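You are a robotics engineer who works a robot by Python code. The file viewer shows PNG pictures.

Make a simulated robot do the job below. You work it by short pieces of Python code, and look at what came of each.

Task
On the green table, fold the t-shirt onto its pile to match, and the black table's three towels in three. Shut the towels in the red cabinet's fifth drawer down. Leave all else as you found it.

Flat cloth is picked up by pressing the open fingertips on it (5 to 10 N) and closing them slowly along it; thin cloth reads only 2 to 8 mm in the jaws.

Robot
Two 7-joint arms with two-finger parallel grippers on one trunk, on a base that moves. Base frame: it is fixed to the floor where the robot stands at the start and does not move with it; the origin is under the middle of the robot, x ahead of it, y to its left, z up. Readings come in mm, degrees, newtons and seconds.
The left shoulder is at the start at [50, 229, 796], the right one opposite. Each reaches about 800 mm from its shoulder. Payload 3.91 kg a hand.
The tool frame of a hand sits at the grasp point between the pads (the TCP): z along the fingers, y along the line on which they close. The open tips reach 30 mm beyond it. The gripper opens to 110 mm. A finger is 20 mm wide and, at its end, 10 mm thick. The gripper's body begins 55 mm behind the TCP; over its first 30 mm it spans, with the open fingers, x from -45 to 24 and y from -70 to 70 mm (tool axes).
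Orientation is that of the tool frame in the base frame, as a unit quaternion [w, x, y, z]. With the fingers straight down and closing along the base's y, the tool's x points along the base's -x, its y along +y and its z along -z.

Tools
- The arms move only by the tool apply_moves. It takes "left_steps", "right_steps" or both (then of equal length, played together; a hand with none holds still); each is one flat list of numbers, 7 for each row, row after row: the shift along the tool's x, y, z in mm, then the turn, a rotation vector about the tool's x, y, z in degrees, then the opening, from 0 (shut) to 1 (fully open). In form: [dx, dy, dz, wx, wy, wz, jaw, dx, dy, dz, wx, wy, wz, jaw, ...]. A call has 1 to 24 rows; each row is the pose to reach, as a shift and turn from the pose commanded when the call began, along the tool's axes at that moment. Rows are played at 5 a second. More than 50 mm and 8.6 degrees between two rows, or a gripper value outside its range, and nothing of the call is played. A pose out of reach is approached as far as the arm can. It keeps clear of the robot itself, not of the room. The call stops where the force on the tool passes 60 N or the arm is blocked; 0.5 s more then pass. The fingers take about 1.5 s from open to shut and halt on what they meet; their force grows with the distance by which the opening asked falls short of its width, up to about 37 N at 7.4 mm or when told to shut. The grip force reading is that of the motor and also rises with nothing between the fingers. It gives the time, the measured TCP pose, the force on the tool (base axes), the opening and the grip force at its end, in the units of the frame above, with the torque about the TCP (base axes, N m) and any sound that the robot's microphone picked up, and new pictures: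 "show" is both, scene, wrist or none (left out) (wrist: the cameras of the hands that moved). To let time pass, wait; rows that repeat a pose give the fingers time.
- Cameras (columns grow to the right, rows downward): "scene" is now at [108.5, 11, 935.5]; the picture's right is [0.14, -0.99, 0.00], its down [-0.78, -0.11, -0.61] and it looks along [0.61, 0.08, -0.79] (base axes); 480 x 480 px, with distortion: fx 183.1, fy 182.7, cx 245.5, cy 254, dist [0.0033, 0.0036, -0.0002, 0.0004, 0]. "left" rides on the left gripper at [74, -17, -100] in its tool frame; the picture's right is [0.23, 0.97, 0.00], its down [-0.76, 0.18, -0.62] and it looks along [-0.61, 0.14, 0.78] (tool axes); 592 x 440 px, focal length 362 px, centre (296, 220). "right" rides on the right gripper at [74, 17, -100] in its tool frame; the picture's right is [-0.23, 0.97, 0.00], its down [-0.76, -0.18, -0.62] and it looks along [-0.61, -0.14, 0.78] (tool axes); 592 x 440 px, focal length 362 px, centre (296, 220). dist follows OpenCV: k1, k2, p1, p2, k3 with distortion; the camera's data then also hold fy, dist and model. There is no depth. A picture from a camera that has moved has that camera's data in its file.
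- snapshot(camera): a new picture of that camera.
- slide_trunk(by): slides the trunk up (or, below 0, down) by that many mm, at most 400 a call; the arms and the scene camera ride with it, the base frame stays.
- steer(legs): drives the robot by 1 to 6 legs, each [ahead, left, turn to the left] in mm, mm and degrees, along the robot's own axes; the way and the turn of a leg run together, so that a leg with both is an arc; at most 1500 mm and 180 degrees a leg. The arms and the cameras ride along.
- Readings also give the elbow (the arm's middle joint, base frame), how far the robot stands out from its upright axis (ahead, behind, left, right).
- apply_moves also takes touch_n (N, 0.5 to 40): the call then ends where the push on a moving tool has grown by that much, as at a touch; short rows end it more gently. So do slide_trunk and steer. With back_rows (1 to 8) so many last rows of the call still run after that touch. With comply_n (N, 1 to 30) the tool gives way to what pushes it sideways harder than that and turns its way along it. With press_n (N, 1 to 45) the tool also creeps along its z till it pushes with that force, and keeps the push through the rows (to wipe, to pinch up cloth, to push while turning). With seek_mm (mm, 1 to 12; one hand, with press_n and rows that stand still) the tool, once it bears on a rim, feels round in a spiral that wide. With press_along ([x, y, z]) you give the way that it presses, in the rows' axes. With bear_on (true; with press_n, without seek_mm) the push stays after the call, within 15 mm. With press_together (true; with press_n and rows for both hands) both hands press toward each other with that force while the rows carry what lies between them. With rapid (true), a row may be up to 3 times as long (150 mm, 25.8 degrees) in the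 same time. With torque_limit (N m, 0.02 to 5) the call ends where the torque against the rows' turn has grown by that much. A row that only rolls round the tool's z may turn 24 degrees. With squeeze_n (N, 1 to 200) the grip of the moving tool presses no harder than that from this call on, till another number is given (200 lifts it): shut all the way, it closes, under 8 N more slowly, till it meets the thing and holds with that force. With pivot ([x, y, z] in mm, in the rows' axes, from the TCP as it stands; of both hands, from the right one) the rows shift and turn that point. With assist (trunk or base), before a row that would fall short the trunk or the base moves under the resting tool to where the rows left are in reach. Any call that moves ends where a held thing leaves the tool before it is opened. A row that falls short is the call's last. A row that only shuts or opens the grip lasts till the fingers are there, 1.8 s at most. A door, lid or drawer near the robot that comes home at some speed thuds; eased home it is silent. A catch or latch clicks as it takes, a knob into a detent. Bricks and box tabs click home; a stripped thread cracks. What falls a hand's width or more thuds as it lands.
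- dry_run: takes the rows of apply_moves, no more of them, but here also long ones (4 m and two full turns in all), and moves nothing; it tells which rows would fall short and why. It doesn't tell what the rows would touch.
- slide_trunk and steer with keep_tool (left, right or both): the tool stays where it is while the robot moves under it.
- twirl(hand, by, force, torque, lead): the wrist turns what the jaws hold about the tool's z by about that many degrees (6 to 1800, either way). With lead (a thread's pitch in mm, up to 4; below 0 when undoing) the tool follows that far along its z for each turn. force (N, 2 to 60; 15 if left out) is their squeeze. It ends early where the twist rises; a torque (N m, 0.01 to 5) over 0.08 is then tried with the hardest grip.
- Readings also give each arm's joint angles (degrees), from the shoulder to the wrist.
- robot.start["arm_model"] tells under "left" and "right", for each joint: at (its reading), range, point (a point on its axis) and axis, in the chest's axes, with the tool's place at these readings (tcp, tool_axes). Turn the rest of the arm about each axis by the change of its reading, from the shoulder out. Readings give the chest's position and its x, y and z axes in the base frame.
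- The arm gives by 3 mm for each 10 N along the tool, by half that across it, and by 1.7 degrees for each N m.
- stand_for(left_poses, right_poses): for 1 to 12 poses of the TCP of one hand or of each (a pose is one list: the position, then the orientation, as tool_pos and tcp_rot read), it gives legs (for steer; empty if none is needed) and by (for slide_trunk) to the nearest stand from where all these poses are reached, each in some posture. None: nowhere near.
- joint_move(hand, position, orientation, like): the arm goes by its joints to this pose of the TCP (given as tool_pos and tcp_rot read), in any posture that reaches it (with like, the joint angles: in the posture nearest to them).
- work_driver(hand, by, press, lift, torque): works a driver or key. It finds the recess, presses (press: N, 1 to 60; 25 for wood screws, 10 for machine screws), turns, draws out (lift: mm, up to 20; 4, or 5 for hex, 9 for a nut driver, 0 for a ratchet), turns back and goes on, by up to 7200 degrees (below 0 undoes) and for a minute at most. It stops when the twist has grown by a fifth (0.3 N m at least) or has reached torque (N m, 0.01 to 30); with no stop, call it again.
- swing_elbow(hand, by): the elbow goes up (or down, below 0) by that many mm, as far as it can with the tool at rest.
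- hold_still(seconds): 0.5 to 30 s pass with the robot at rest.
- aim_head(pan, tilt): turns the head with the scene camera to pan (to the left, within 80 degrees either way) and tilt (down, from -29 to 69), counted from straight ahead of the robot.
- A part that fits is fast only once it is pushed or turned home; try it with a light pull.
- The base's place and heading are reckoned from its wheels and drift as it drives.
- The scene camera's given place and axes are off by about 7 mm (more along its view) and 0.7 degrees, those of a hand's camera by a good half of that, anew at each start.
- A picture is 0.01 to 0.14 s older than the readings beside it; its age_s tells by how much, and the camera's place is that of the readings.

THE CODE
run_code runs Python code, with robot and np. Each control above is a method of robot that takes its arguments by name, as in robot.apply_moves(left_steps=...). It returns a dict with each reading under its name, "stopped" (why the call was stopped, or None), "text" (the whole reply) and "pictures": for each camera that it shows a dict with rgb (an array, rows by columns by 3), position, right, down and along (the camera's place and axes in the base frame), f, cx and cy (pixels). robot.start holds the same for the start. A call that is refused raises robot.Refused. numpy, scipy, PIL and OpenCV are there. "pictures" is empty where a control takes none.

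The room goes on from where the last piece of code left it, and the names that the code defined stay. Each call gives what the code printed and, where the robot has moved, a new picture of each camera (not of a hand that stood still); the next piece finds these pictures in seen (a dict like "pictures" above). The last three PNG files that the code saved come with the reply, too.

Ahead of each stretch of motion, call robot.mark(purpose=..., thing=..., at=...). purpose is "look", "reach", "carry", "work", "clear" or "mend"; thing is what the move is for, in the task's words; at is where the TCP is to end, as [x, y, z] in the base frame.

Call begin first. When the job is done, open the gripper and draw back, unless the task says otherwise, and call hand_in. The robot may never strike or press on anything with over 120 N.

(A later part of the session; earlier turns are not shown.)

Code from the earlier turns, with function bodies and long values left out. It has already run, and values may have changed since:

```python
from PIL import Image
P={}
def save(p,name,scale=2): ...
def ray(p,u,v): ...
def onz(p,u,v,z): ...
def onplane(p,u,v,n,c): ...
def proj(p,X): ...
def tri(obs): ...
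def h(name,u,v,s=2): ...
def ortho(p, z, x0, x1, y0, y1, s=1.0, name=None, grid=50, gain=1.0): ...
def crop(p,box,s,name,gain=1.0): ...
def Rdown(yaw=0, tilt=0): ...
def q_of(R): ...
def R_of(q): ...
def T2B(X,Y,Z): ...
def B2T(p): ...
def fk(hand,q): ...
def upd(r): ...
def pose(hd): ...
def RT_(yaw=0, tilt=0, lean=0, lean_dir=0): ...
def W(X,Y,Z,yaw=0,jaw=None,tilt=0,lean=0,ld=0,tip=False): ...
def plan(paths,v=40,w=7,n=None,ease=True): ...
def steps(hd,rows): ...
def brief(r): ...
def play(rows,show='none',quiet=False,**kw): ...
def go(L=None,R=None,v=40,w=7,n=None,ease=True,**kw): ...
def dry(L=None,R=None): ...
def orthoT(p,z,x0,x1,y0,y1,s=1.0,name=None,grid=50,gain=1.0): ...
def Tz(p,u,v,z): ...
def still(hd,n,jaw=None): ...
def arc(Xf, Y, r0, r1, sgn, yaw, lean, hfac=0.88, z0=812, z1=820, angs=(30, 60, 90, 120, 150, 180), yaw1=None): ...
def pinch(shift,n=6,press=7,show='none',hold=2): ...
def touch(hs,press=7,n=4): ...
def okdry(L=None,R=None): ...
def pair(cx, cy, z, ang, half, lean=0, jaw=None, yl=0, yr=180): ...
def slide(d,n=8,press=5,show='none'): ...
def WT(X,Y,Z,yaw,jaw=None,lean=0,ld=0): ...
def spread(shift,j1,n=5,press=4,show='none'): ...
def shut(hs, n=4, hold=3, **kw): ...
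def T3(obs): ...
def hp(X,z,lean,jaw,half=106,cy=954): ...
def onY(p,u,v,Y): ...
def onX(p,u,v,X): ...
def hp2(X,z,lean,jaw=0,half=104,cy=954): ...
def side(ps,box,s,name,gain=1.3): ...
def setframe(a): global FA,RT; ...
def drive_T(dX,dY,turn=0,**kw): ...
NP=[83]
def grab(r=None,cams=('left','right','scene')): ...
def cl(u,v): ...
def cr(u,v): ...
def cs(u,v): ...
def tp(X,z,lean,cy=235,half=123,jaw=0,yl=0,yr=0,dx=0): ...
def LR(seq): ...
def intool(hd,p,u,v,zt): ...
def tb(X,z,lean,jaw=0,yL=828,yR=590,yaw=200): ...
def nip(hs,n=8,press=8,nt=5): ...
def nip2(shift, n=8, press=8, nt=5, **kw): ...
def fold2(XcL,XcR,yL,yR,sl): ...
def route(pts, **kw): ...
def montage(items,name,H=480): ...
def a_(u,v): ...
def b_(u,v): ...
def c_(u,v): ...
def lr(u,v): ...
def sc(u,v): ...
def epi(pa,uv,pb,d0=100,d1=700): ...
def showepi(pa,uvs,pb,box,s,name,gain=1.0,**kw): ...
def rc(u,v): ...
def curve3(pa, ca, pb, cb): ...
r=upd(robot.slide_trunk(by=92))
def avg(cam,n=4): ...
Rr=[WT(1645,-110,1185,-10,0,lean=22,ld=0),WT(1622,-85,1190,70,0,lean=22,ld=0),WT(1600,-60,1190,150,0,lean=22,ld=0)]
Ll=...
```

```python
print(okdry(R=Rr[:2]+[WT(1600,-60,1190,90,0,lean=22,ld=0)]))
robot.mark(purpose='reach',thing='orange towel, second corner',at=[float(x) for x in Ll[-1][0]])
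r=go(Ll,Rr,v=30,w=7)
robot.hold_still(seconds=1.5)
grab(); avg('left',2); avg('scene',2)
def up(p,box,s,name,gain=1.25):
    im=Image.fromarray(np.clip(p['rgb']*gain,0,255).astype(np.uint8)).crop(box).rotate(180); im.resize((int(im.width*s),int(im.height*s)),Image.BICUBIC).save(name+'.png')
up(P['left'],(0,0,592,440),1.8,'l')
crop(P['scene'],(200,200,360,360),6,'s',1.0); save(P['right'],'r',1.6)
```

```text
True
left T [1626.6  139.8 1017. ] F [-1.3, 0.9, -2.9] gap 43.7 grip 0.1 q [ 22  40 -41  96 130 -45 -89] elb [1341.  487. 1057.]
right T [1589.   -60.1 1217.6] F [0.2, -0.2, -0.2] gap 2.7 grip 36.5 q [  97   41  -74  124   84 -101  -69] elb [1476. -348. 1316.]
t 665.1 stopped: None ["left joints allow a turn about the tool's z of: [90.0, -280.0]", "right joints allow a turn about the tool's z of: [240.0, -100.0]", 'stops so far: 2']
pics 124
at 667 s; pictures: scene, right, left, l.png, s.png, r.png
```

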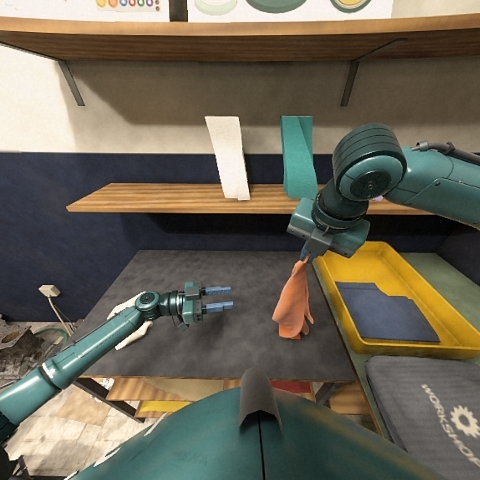

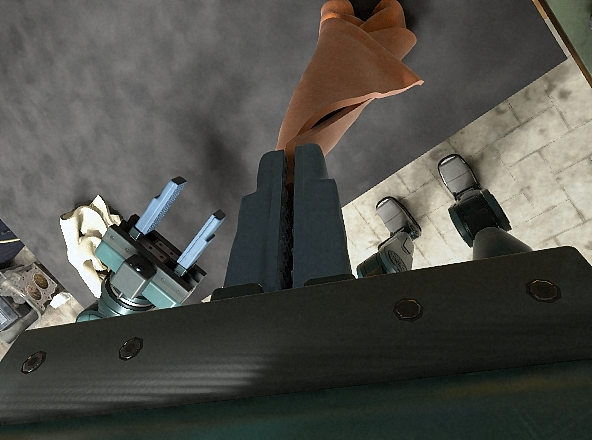

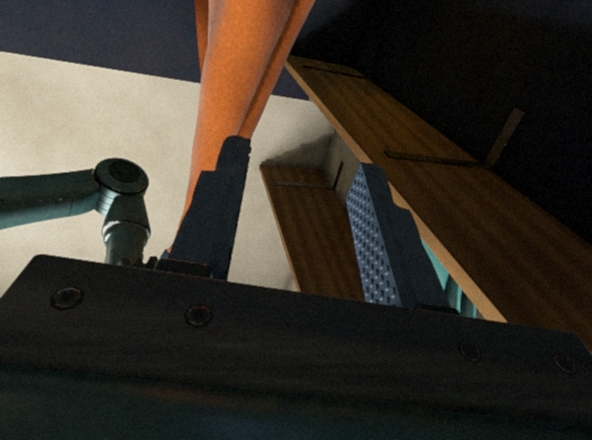

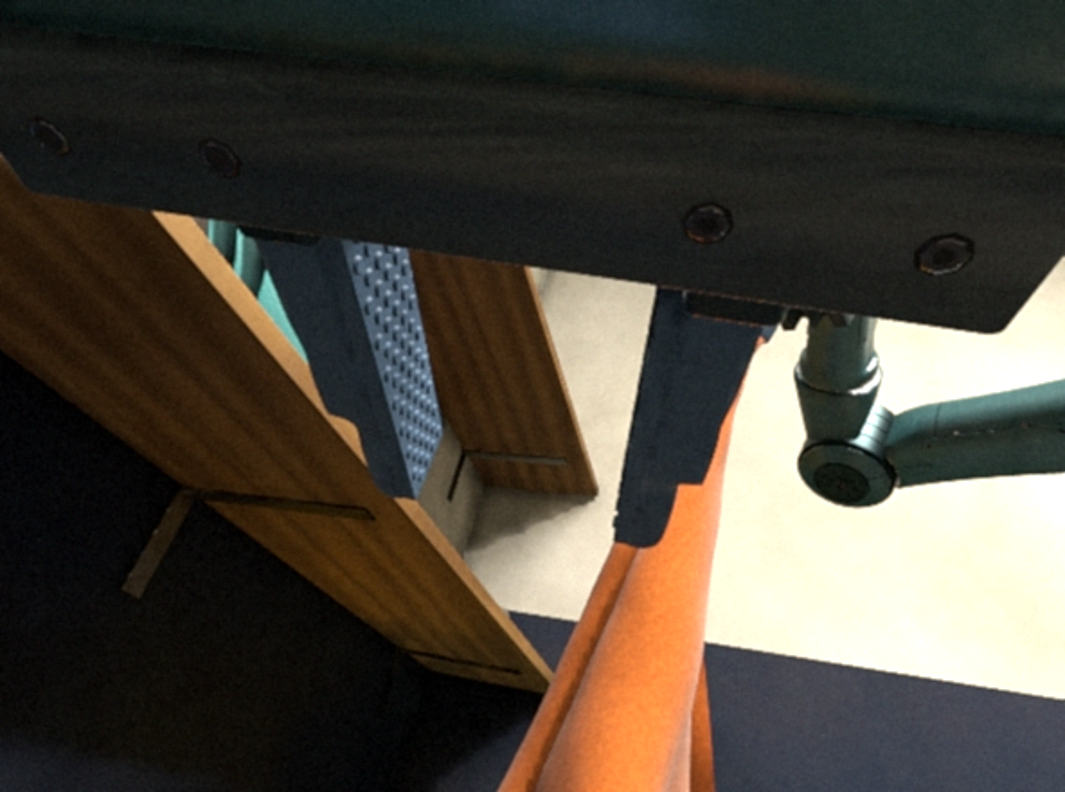

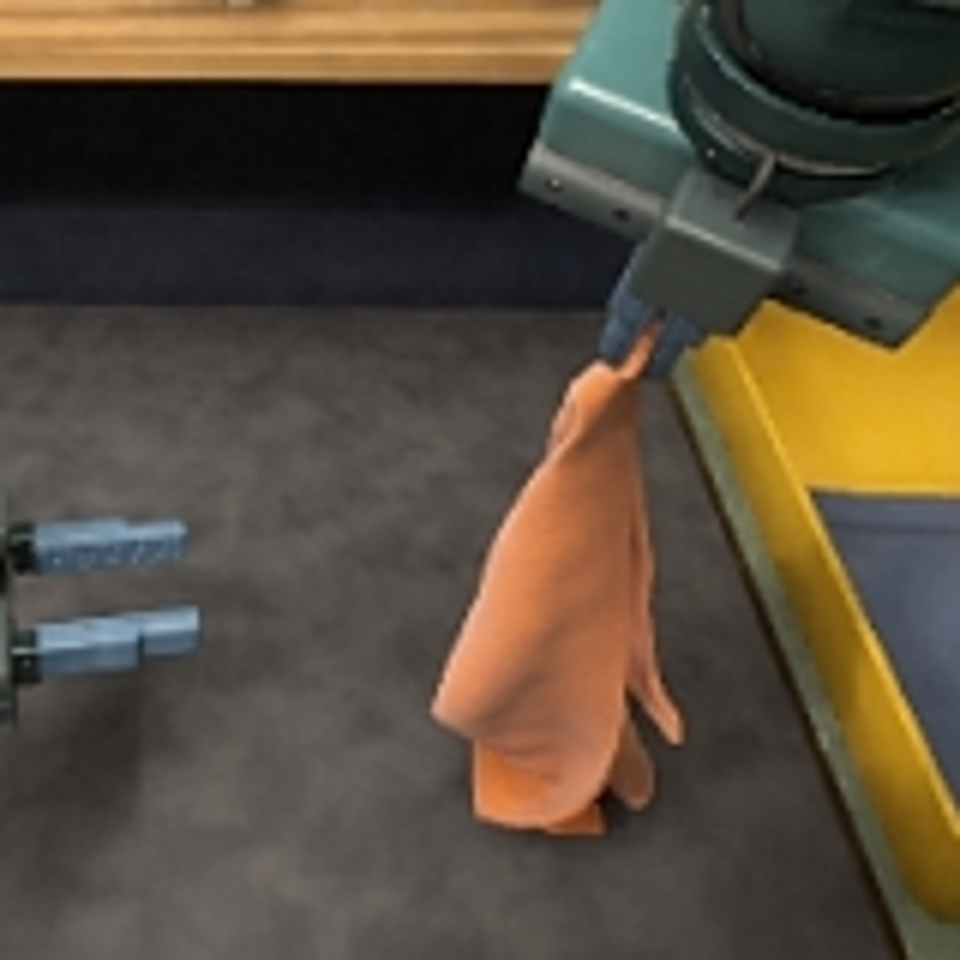

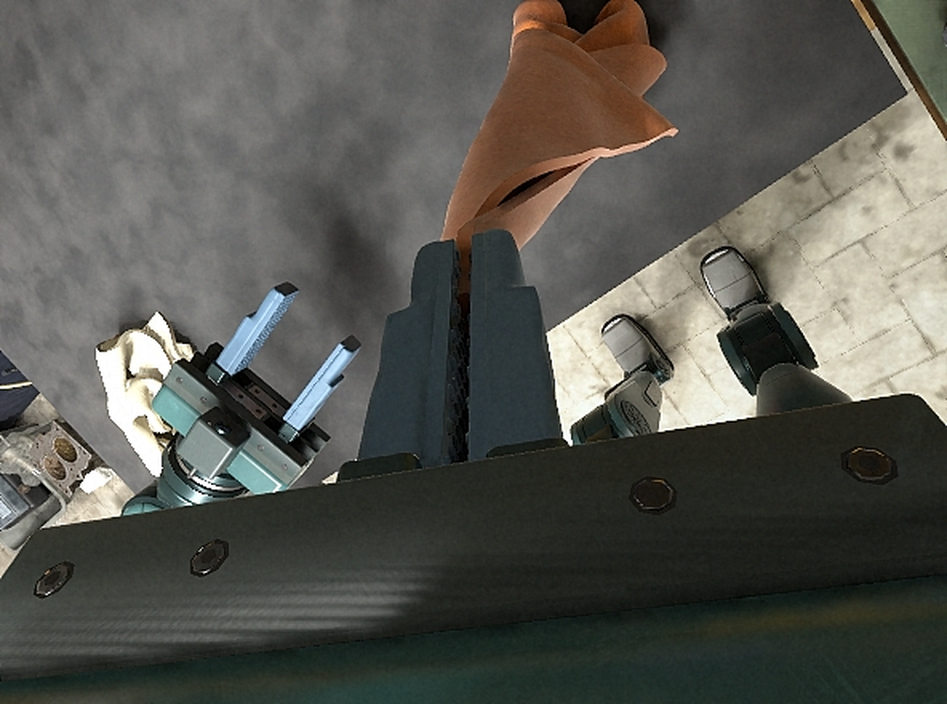

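```python
def sc(u,v): return (200+u/6,200+v/6)
p,R=pose('right'); tip=p+30*R[:,2]
X,e=tri([(P['right'],423,82),(P['scene'],sc(680,742)[0],sc(680,742)[1]+3)]); print(B2T(X),e,np.linalg.norm(X-tip))
crop(P['right'],(260,0,440,200),5.5,'r',1.7)
avg('scene',4)
crop(P['scene'],(260,245,330,345),10,'s',1.1)
up(P['left'],(150,0,340,260),4,'l',1.6)
```

```text
[1582.4 -121.4  962.5] [0.1, 0.1] 236.05917658488275
at 667 s; pictures: r.png, s.png, l.png
```

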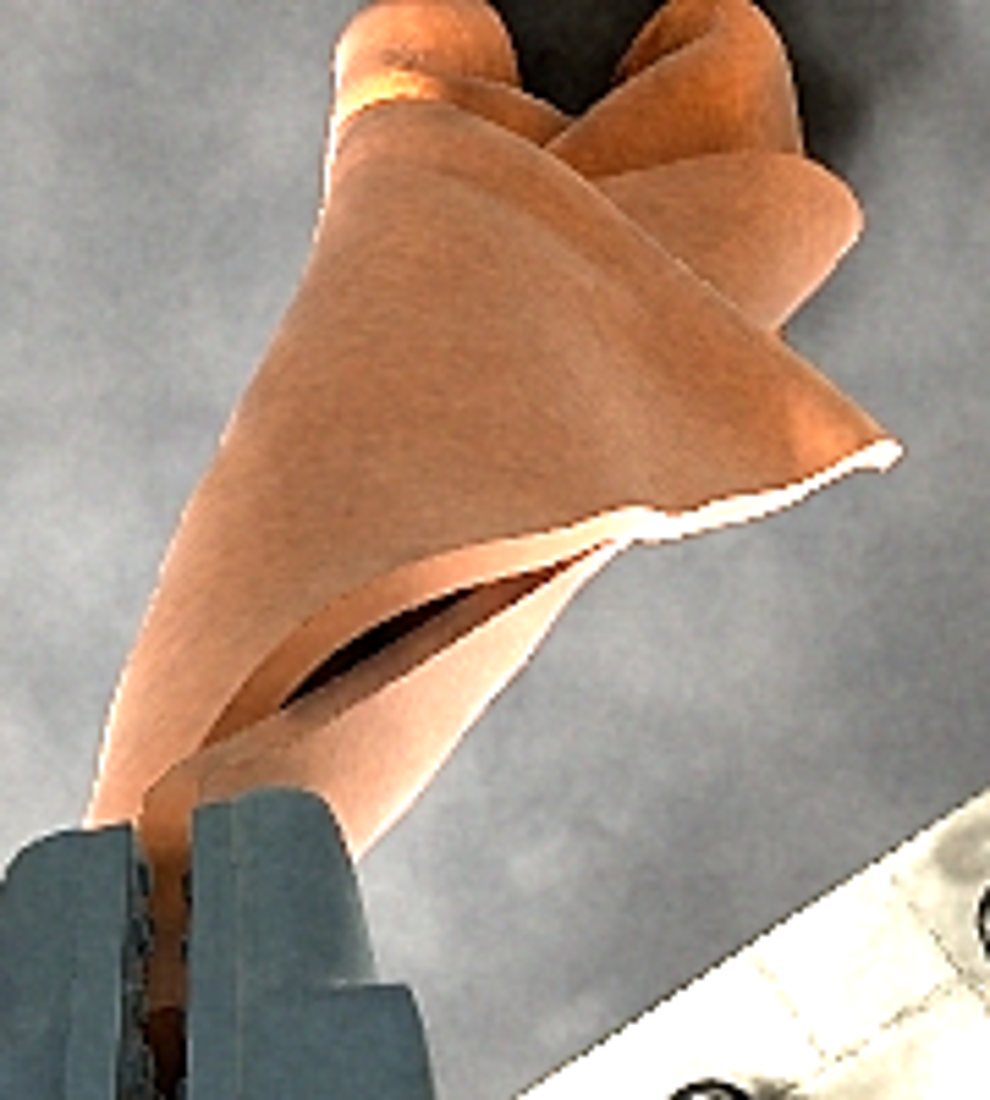

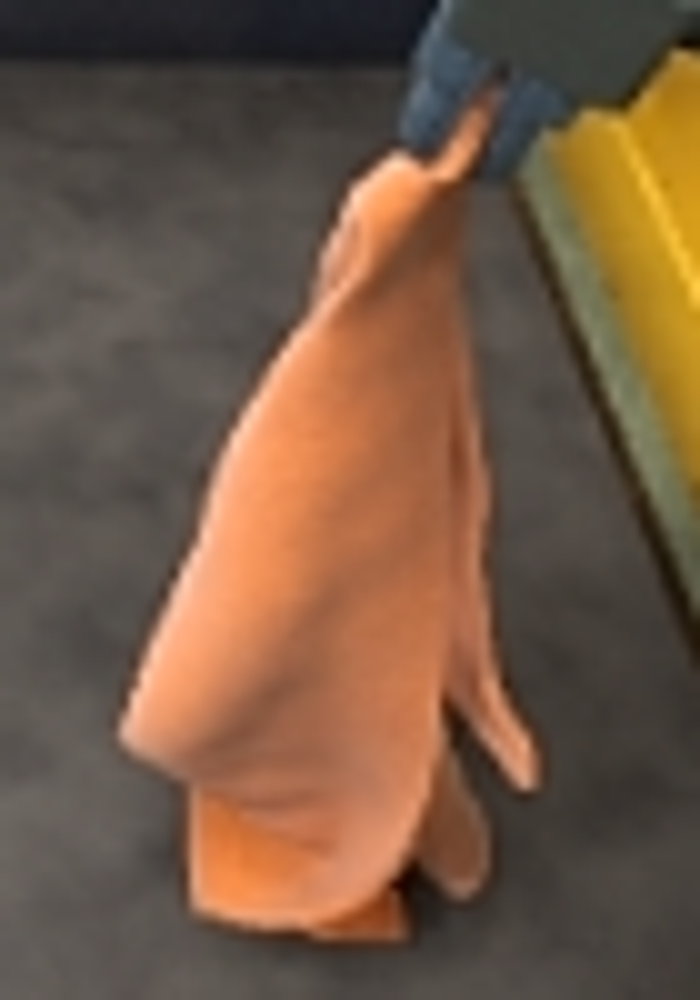

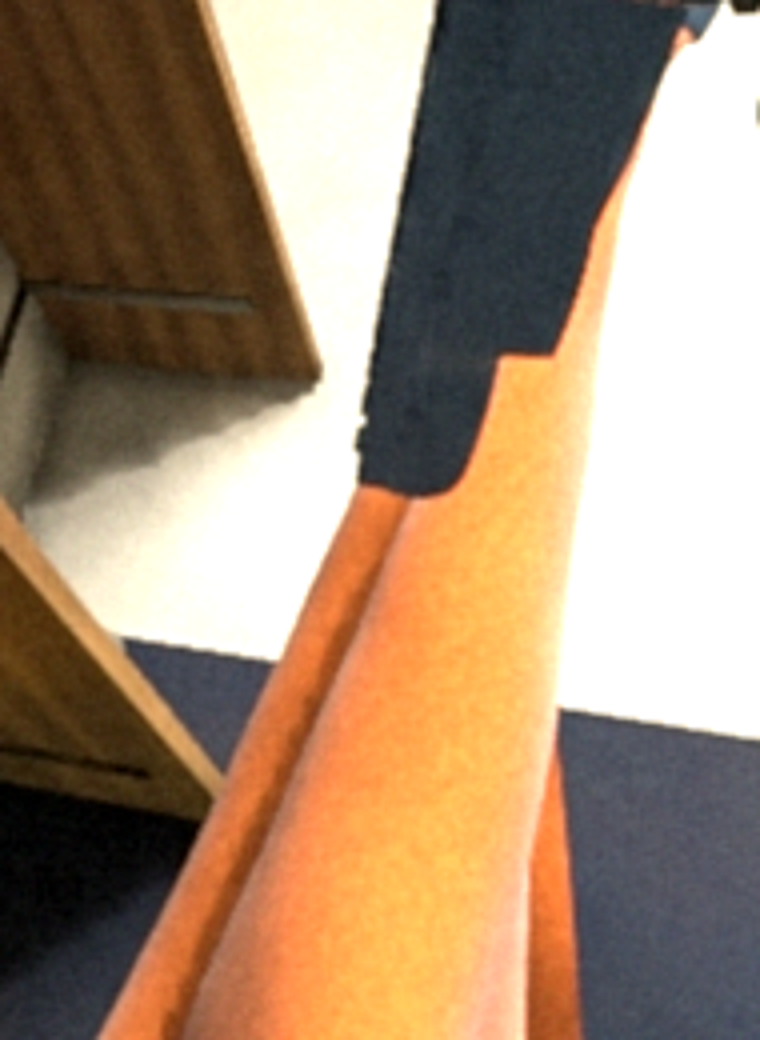

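```python
Rr=[WT(1595,-65,1270,130,0,lean=36,ld=0),WT(1590,-70,1350,105,0,lean=50,ld=0)]
Ll=[WT(1615,118,1040,-80,0.4,lean=86,ld=-80),WT(1595,120,1065,-80,0.4,lean=86,ld=-80)]
print(okdry(Ll,Rr))
robot.mark(purpose='carry',thing='orange towel',at=[float(x) for x in Rr[-1][0]])
r=go(Ll,Rr,v=18,w=5)
robot.hold_still(seconds=2)
grab(); 
up(P['left'],(0,0,592,440),1.8,'l')
crop(P['scene'],(200,160,380,360),5,'s',1.0); save(P['right'],'r',1.6)
```

```text
True
left T [1590.1  150.  1066.7] F [-0.9, 0.8, -2.9] gap 43.7 grip 0.1 q [ 19  48 -39 110 130 -40 -82] elb [1321.  522. 1080.]
right T [1565.8  -70.5 1369.7] F [0.2, -0.1, -0.5] gap 2.7 grip 36.9 q [ 123   44  -73  129   83 -101  -22] elb [1427. -360. 1411.]
t 669.5 stopped: None ["left joints allow a turn about the tool's z of: [100.0, -280.0]", "right joints allow a turn about the tool's z of: [190.0, -150.0]", 'stops so far: 2']
pics 125
at 672 s; pictures: scene, right, left, l.png, s.png, r.png
```

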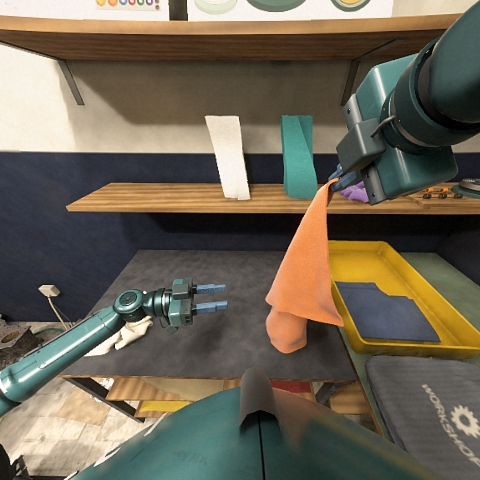

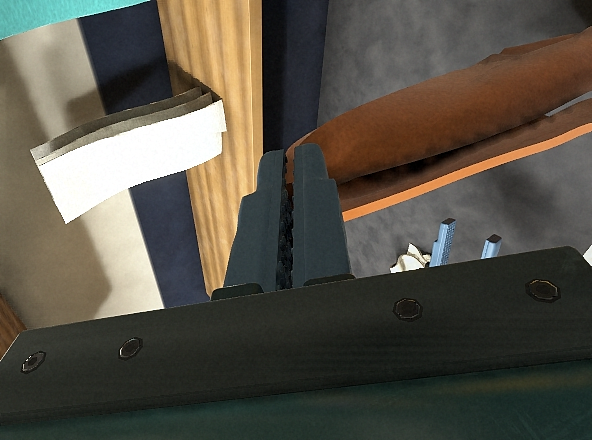

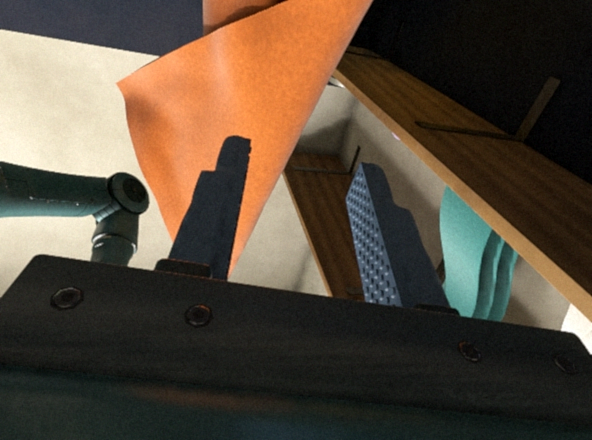

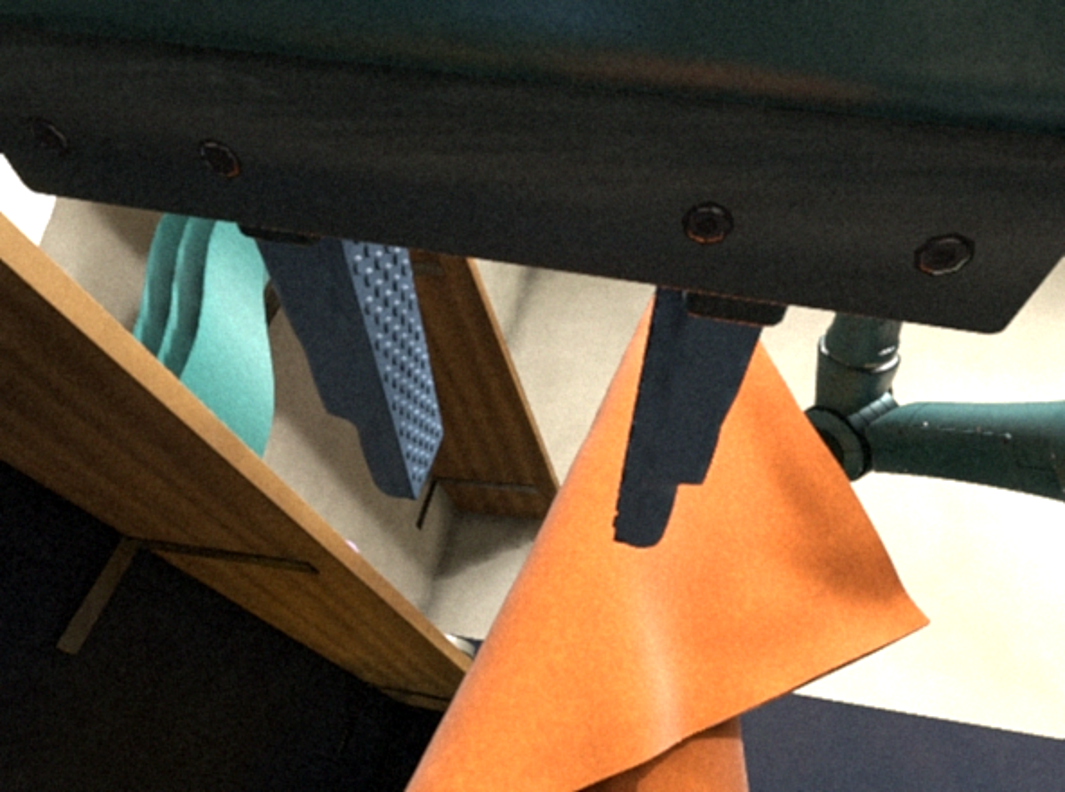

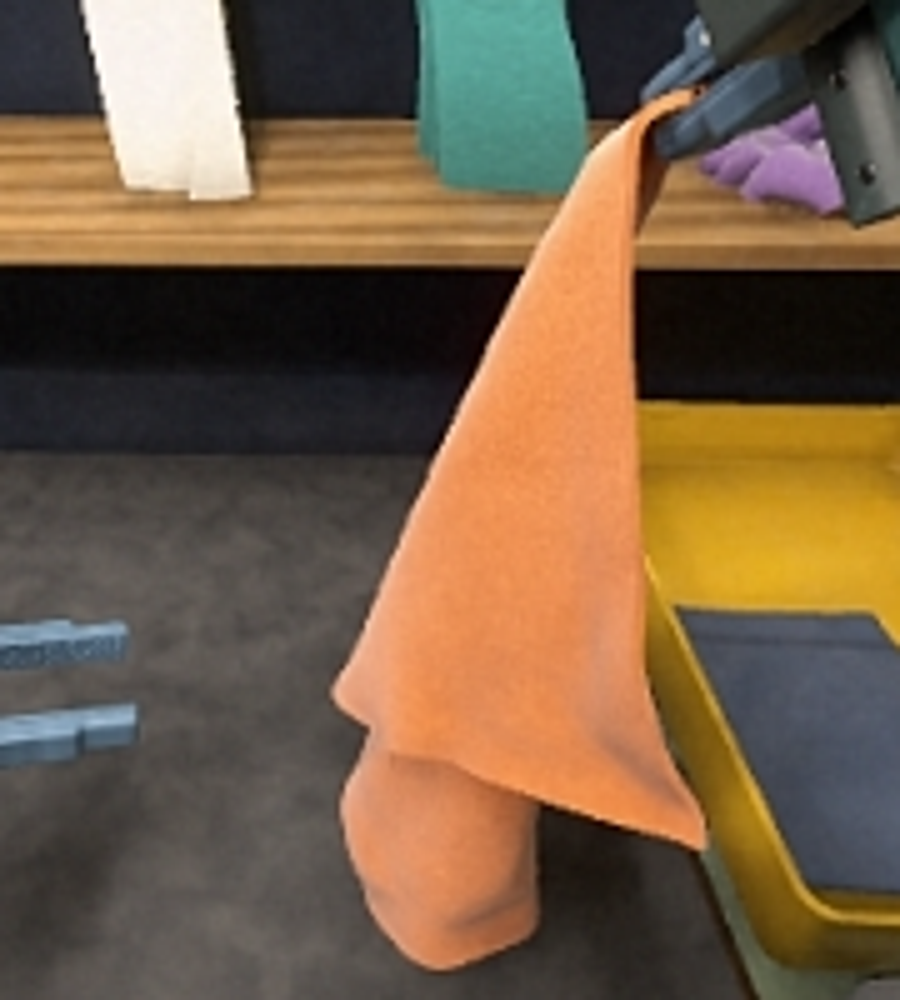

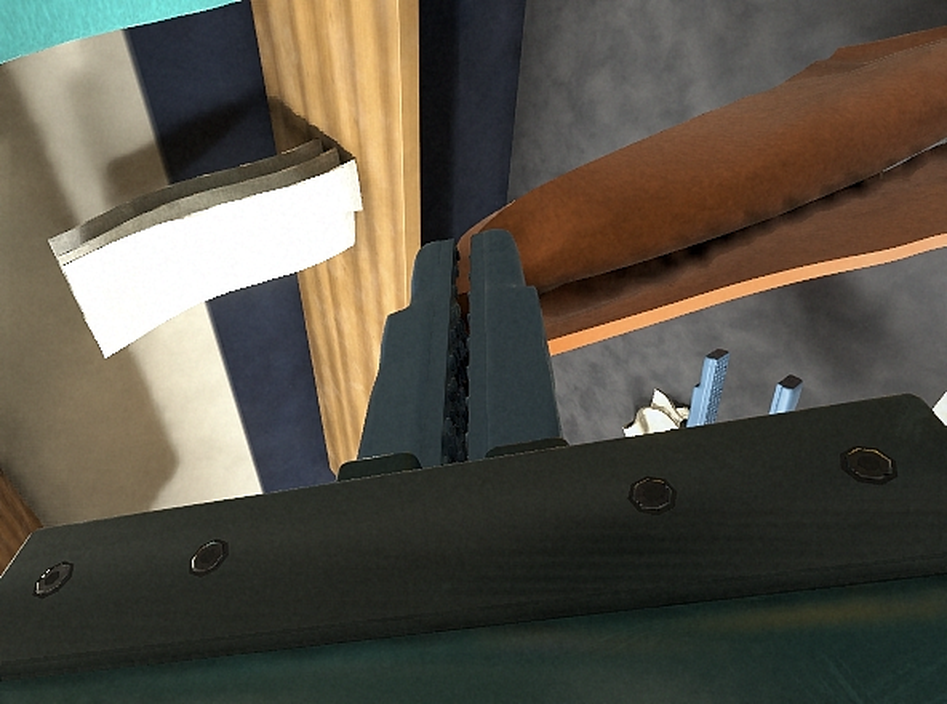

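```python
grab()
def corner_near(p,uv,r=12):
    return uv
up(P['left'],(0,0,592,440),1.8,'l')
crop(P['scene'],(200,160,380,360),5,'s',1.0)
print(T3([(P['left'],118,83),(P['scene'],343,325.5+3)]),T3([(P['left125'],76.4,94.4),(P['scene125'],340.6,329.5+3)]))
Rr=[WT(1595,-75,1352,50,0,lean=48,ld=0),WT(1600,-80,1352,0,0,lean=48,ld=0)]
print(okdry(R=Rr))
```

```text
pics 126
(array([1483., -111., 1120.]), [2.7, 2.7]) (array([1460.,  -93., 1133.]), [10.1, 10.1])
True
at 678 s; pictures: scene, l.png, s.png
```

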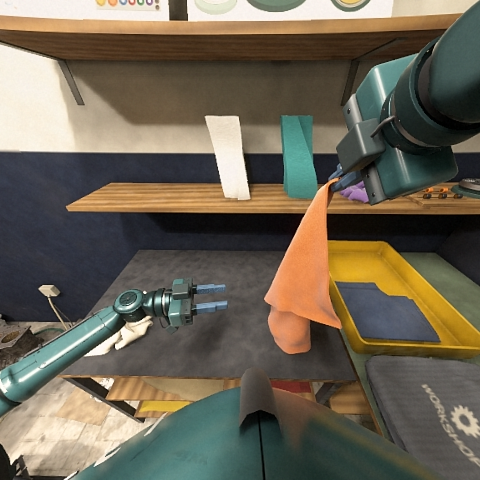

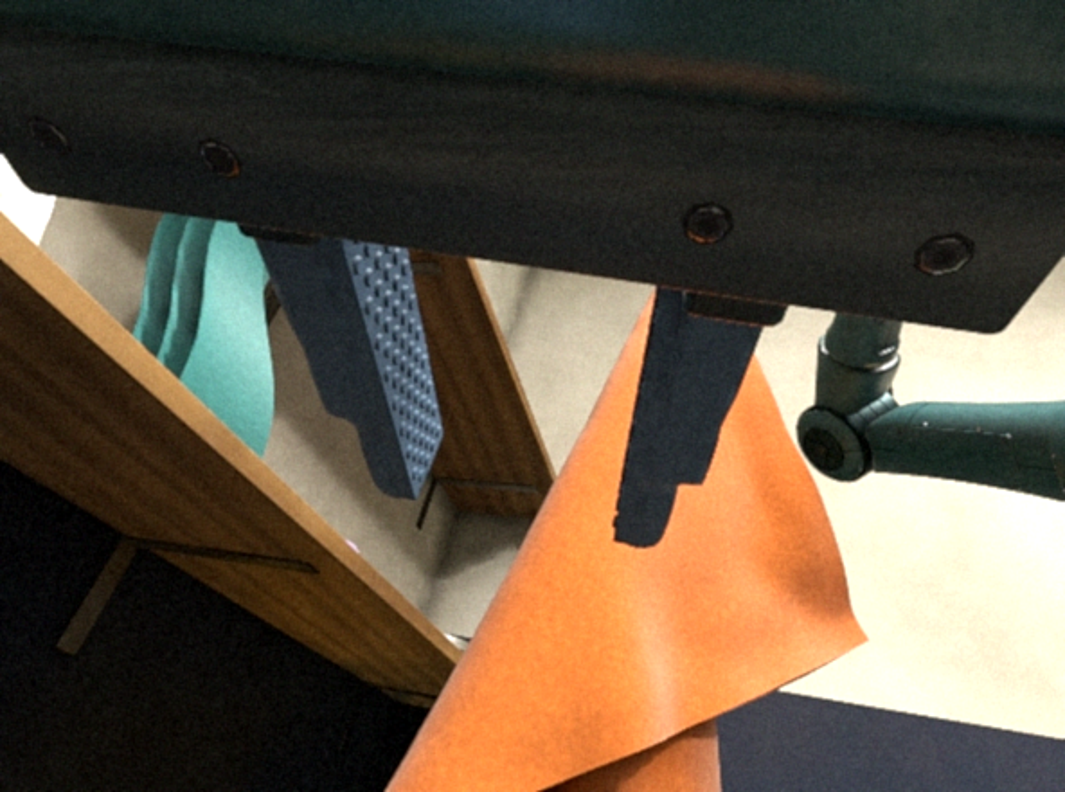

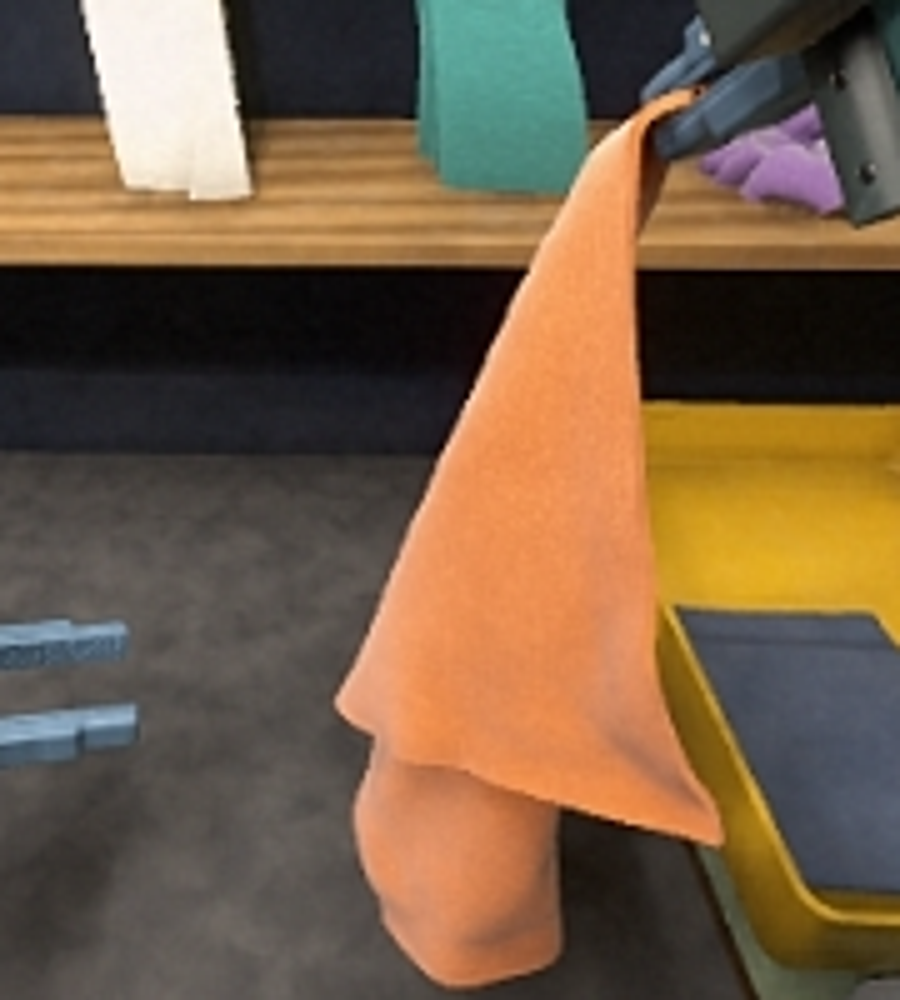

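```python
Rr=[WT(1600,-78,1352,55,0,lean=48,ld=0),WT(1610,-85,1350,5,0,lean=48,ld=0),WT(1610,-85,1322,0,0,lean=48,ld=0)]
Ll=[WT(1588,122,1075,-76,0.45,lean=86,ld=-76),WT(1578,120,1088,-71,0.5,lean=86,ld=-71),WT(1575,115,1092,-70,0.5,lean=86,ld=-70)]
print(okdry(Ll,Rr))
robot.mark(purpose='reach',thing='orange towel, second corner',at=[float(x) for x in Ll[-1][0]])
r=go(Ll,Rr,v=10,w=5.5)
robot.hold_still(seconds=1.5)
grab(); 
up(P['left'],(0,0,592,440),1.8,'l')
crop(P['scene'],(200,160,380,360),5,'s',1.0); save(P['right'],'r',1.6)
```

```text
True
left T [1564.9  143.  1094.6] F [-1.5, 0.8, -3.0] gap 54.0 grip 0.0 q [ 18  57 -44 125 123 -18 -72] elb [1306.  550. 1111.]
right T [1588.1  -84.5 1341.8] F [0.1, -0.1, -0.2] gap 2.7 grip 36.5 q [ 114   46  -71  130   78 -101   79] elb [1436. -370. 1377.]
t 683.8 stopped: None ["left joints allow a turn about the tool's z of: [110.0, -280.0]", "right joints allow a turn about the tool's z of: [90.0, -250.0]", 'stops so far: 2']
pics 127
at 685 s; pictures: scene, right, left, l.png, s.png, r.png
```

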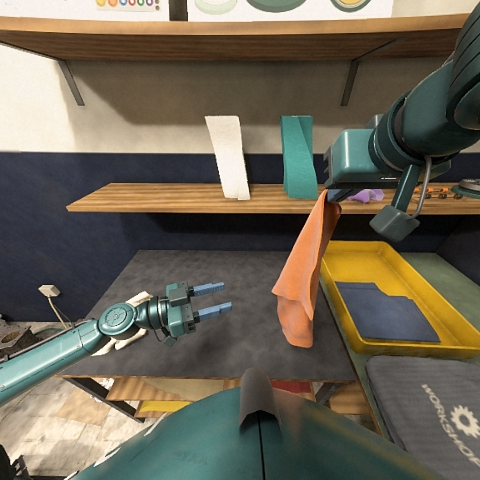

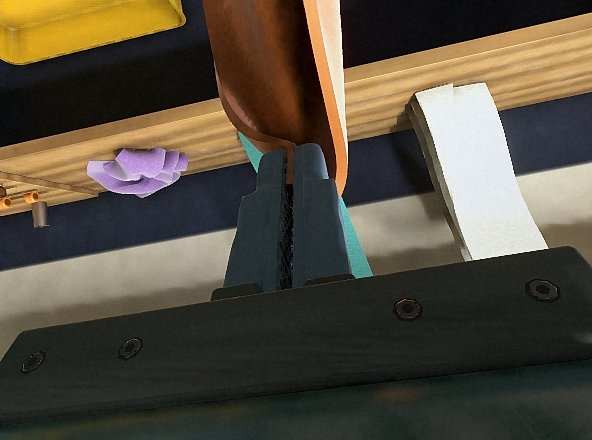

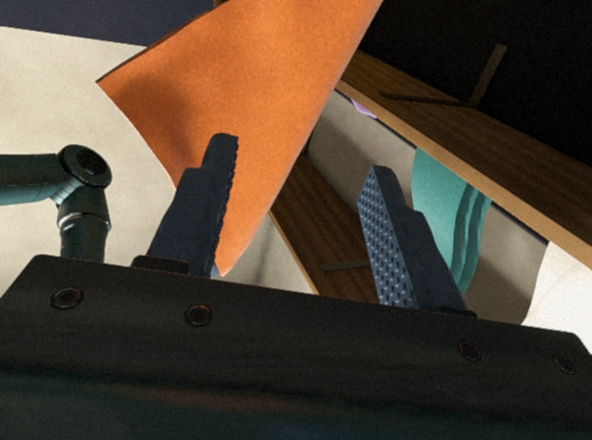

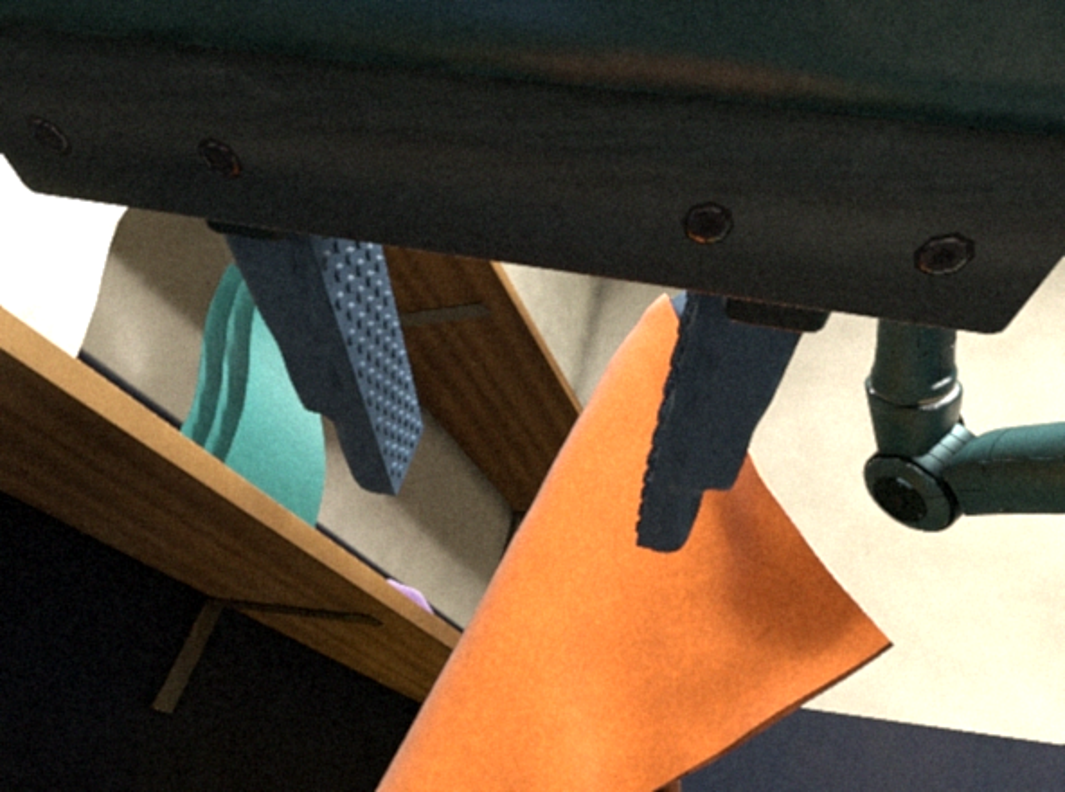

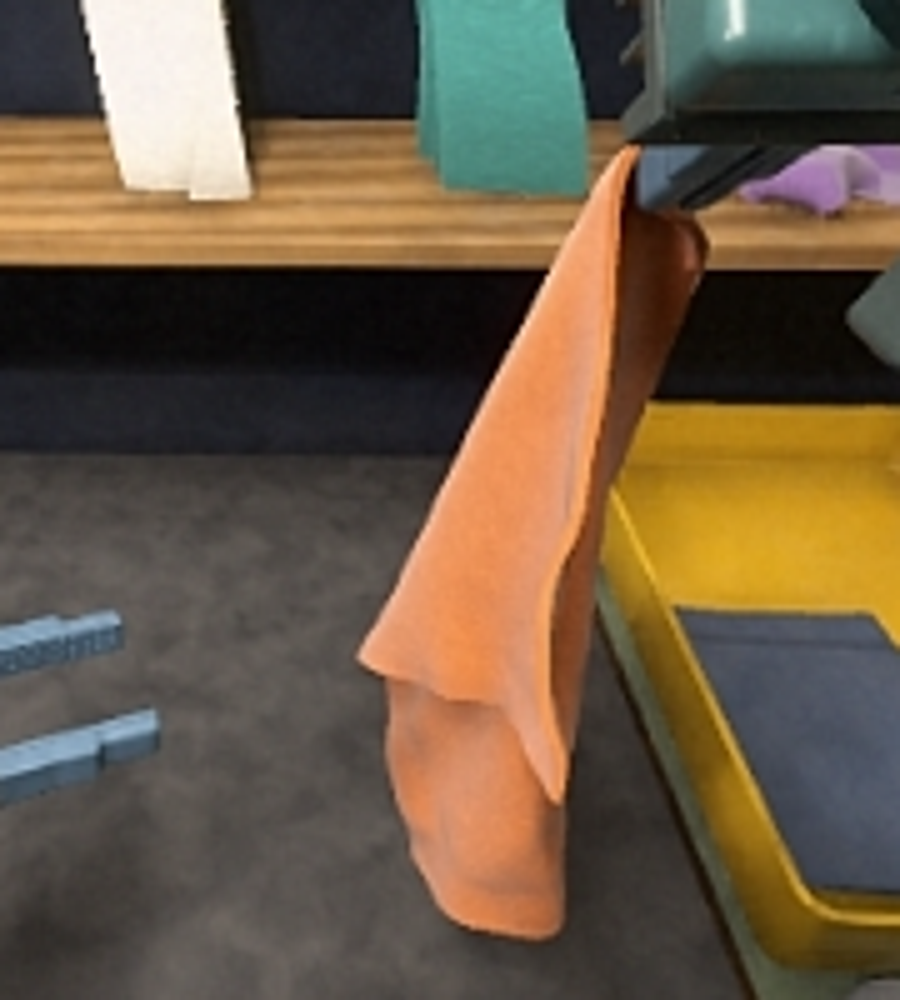

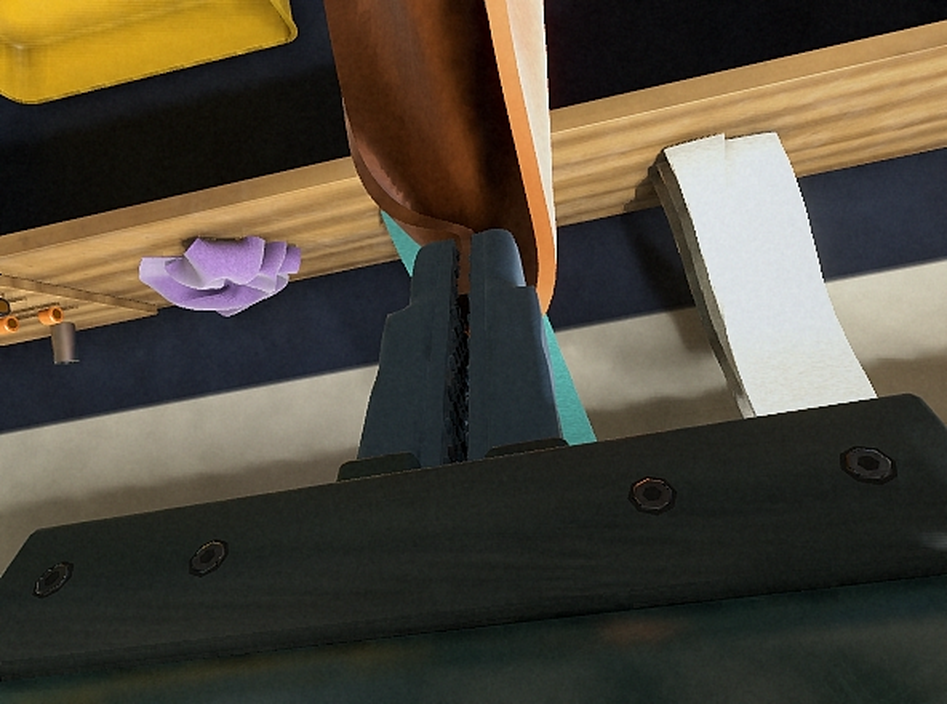

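```python
grab(); avg('scene',3); avg('left',2)
def sc(u,v): return (200+u/5,160+v/5+3)
def lr(u,v): return (592-u/1.8,440-v/1.8)
print(T3([(P['left'],*lr(892,645)),(P['scene'],*sc(558,803))]))
print('short',curve3(P['left'],[lr(860,612),lr(825,565),lr(790,515),lr(752,455)],P['scene'],[sc(558,803),sc(550,740),sc(543,650),sc(550,580),sc(580,515),sc(605,370)]))
print('long',curve3(P['left'],[lr(850,675),lr(800,705),lr(740,740),lr(680,780)],P['scene'],[sc(558,803),sc(525,750),sc(500,705),sc(445,697),sc(385,675)]))
crop(P['scene'],(265,270,330,355),12,'s',1.0); up(P['left'],(0,0,592,440),1.8,'l')
```

```text
pics 128
(array([1494.,  -55., 1123.]), [1.3, 1.3])
short [[1503.  -54. 1133.    0.]
 [1516.  -51. 1151.    1.]
 [1530.  -49. 1173.    0.]
 [1548.  -56. 1209.    0.]]
long [[1508.  -59. 1110.    0.]
 [1526.  -62. 1096.    0.]
 [1548.  -65. 1080.    0.]
 [1571.  -69. 1062.    0.]]
at 685 s; pictures: s.png, l.png
```

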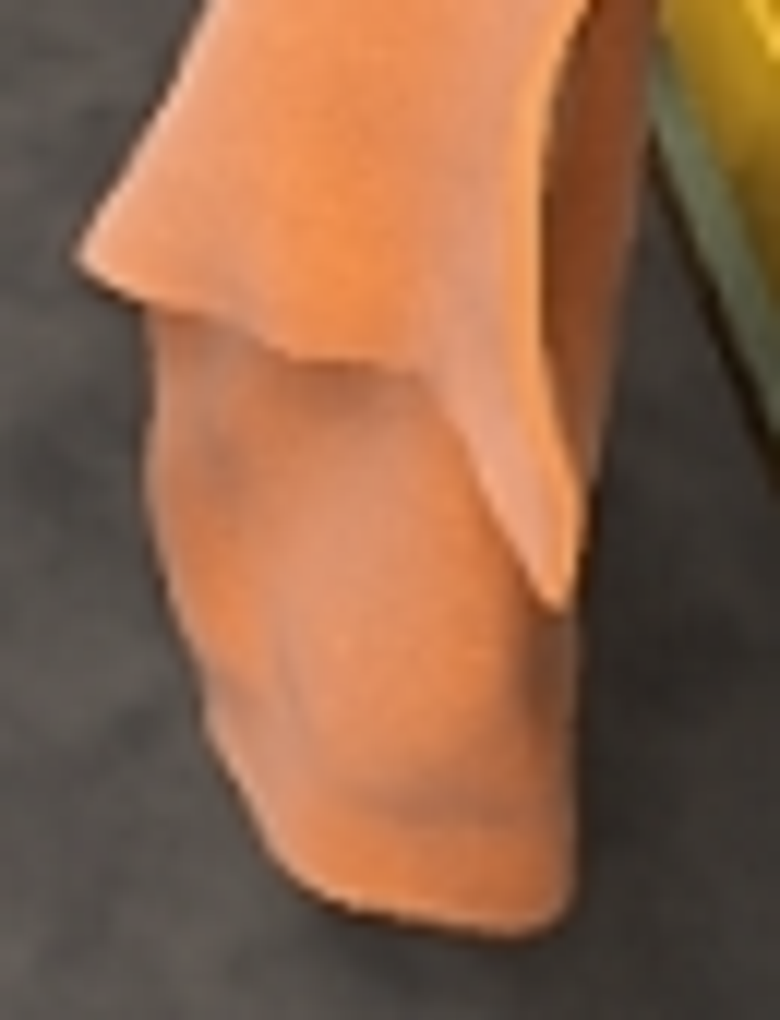

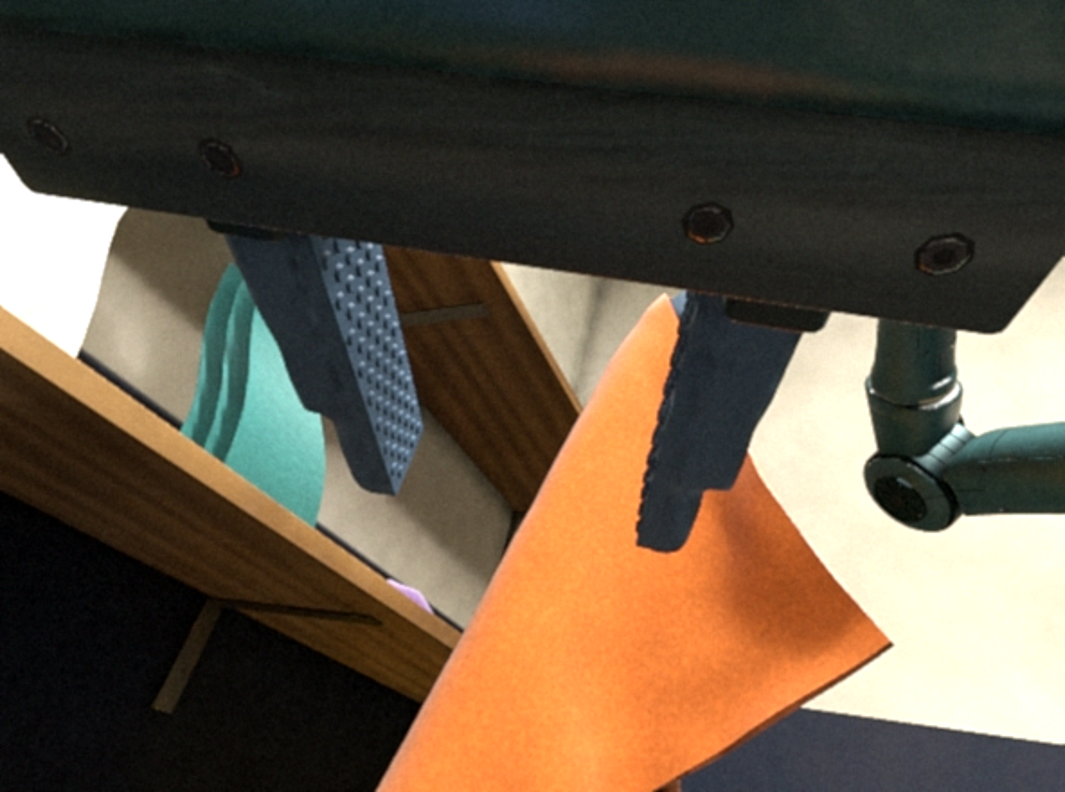

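```python
Lg=WT(1523,-58,1116,-25,0.5,lean=60,ld=-25)
robot.mark(purpose='reach',thing='orange towel, second corner',at=[float(x) for x in Lg[0]])
drive_T(-140,0,keep_tool='right')
Ll=[WT(1440,30,1135,-45,0.5,lean=72,ld=-45),WT(1464,-30,1152,-25,0.5,lean=60,ld=-25)]
if okdry(Ll+[Lg]):
    r=go(L=Ll,v=25,w=6)
grab(); avg('scene',2)
up(P['left'],(0,0,592,440),1.8,'l')
crop(P['scene'],(180,160,360,360),5,'s',1.0)
```

```text
left T [1425.9  142.2 1094.9] F [-1.4, 0.4, -3.0] gap 54.0 grip 0.0 q [ 18  57 -44 125 123 -18 -72] elb [1167.  550. 1111.]
right T [1588.9  -85.2 1342.9] F [0.2, -0.1, -0.4] gap 2.7 grip 36.3 q [109  39 -78 103  67 -88  62] elb [1330. -340. 1364.]
t 688.8 stopped: None ['stops so far: 2']
base [1041.8   68.9 1279.2] heading -0.29999999999999716 [570.0, 300.0, 550.0, 470.0]
left T [1441.2  -18.9 1166.7] F [-1.3, 0.2, -2.3] gap 54.0 grip 0.1 q [ 29 -10 -54 125 -14 -98  27] elb [1251.  227. 1021.]
right T [1589.7  -85.5 1342.3] F [0.0, 0.1, -0.6] gap 2.7 grip 37.6 q [109  39 -78 103  67 -88  62] elb [1330. -340. 1365.]
t 692.5 stopped: None ["left joints allow a turn about the tool's z of: [320.0, 0.0]", 'stops so far: 2']
pics 129
at 693 s; pictures: scene, left, l.png, s.png
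```

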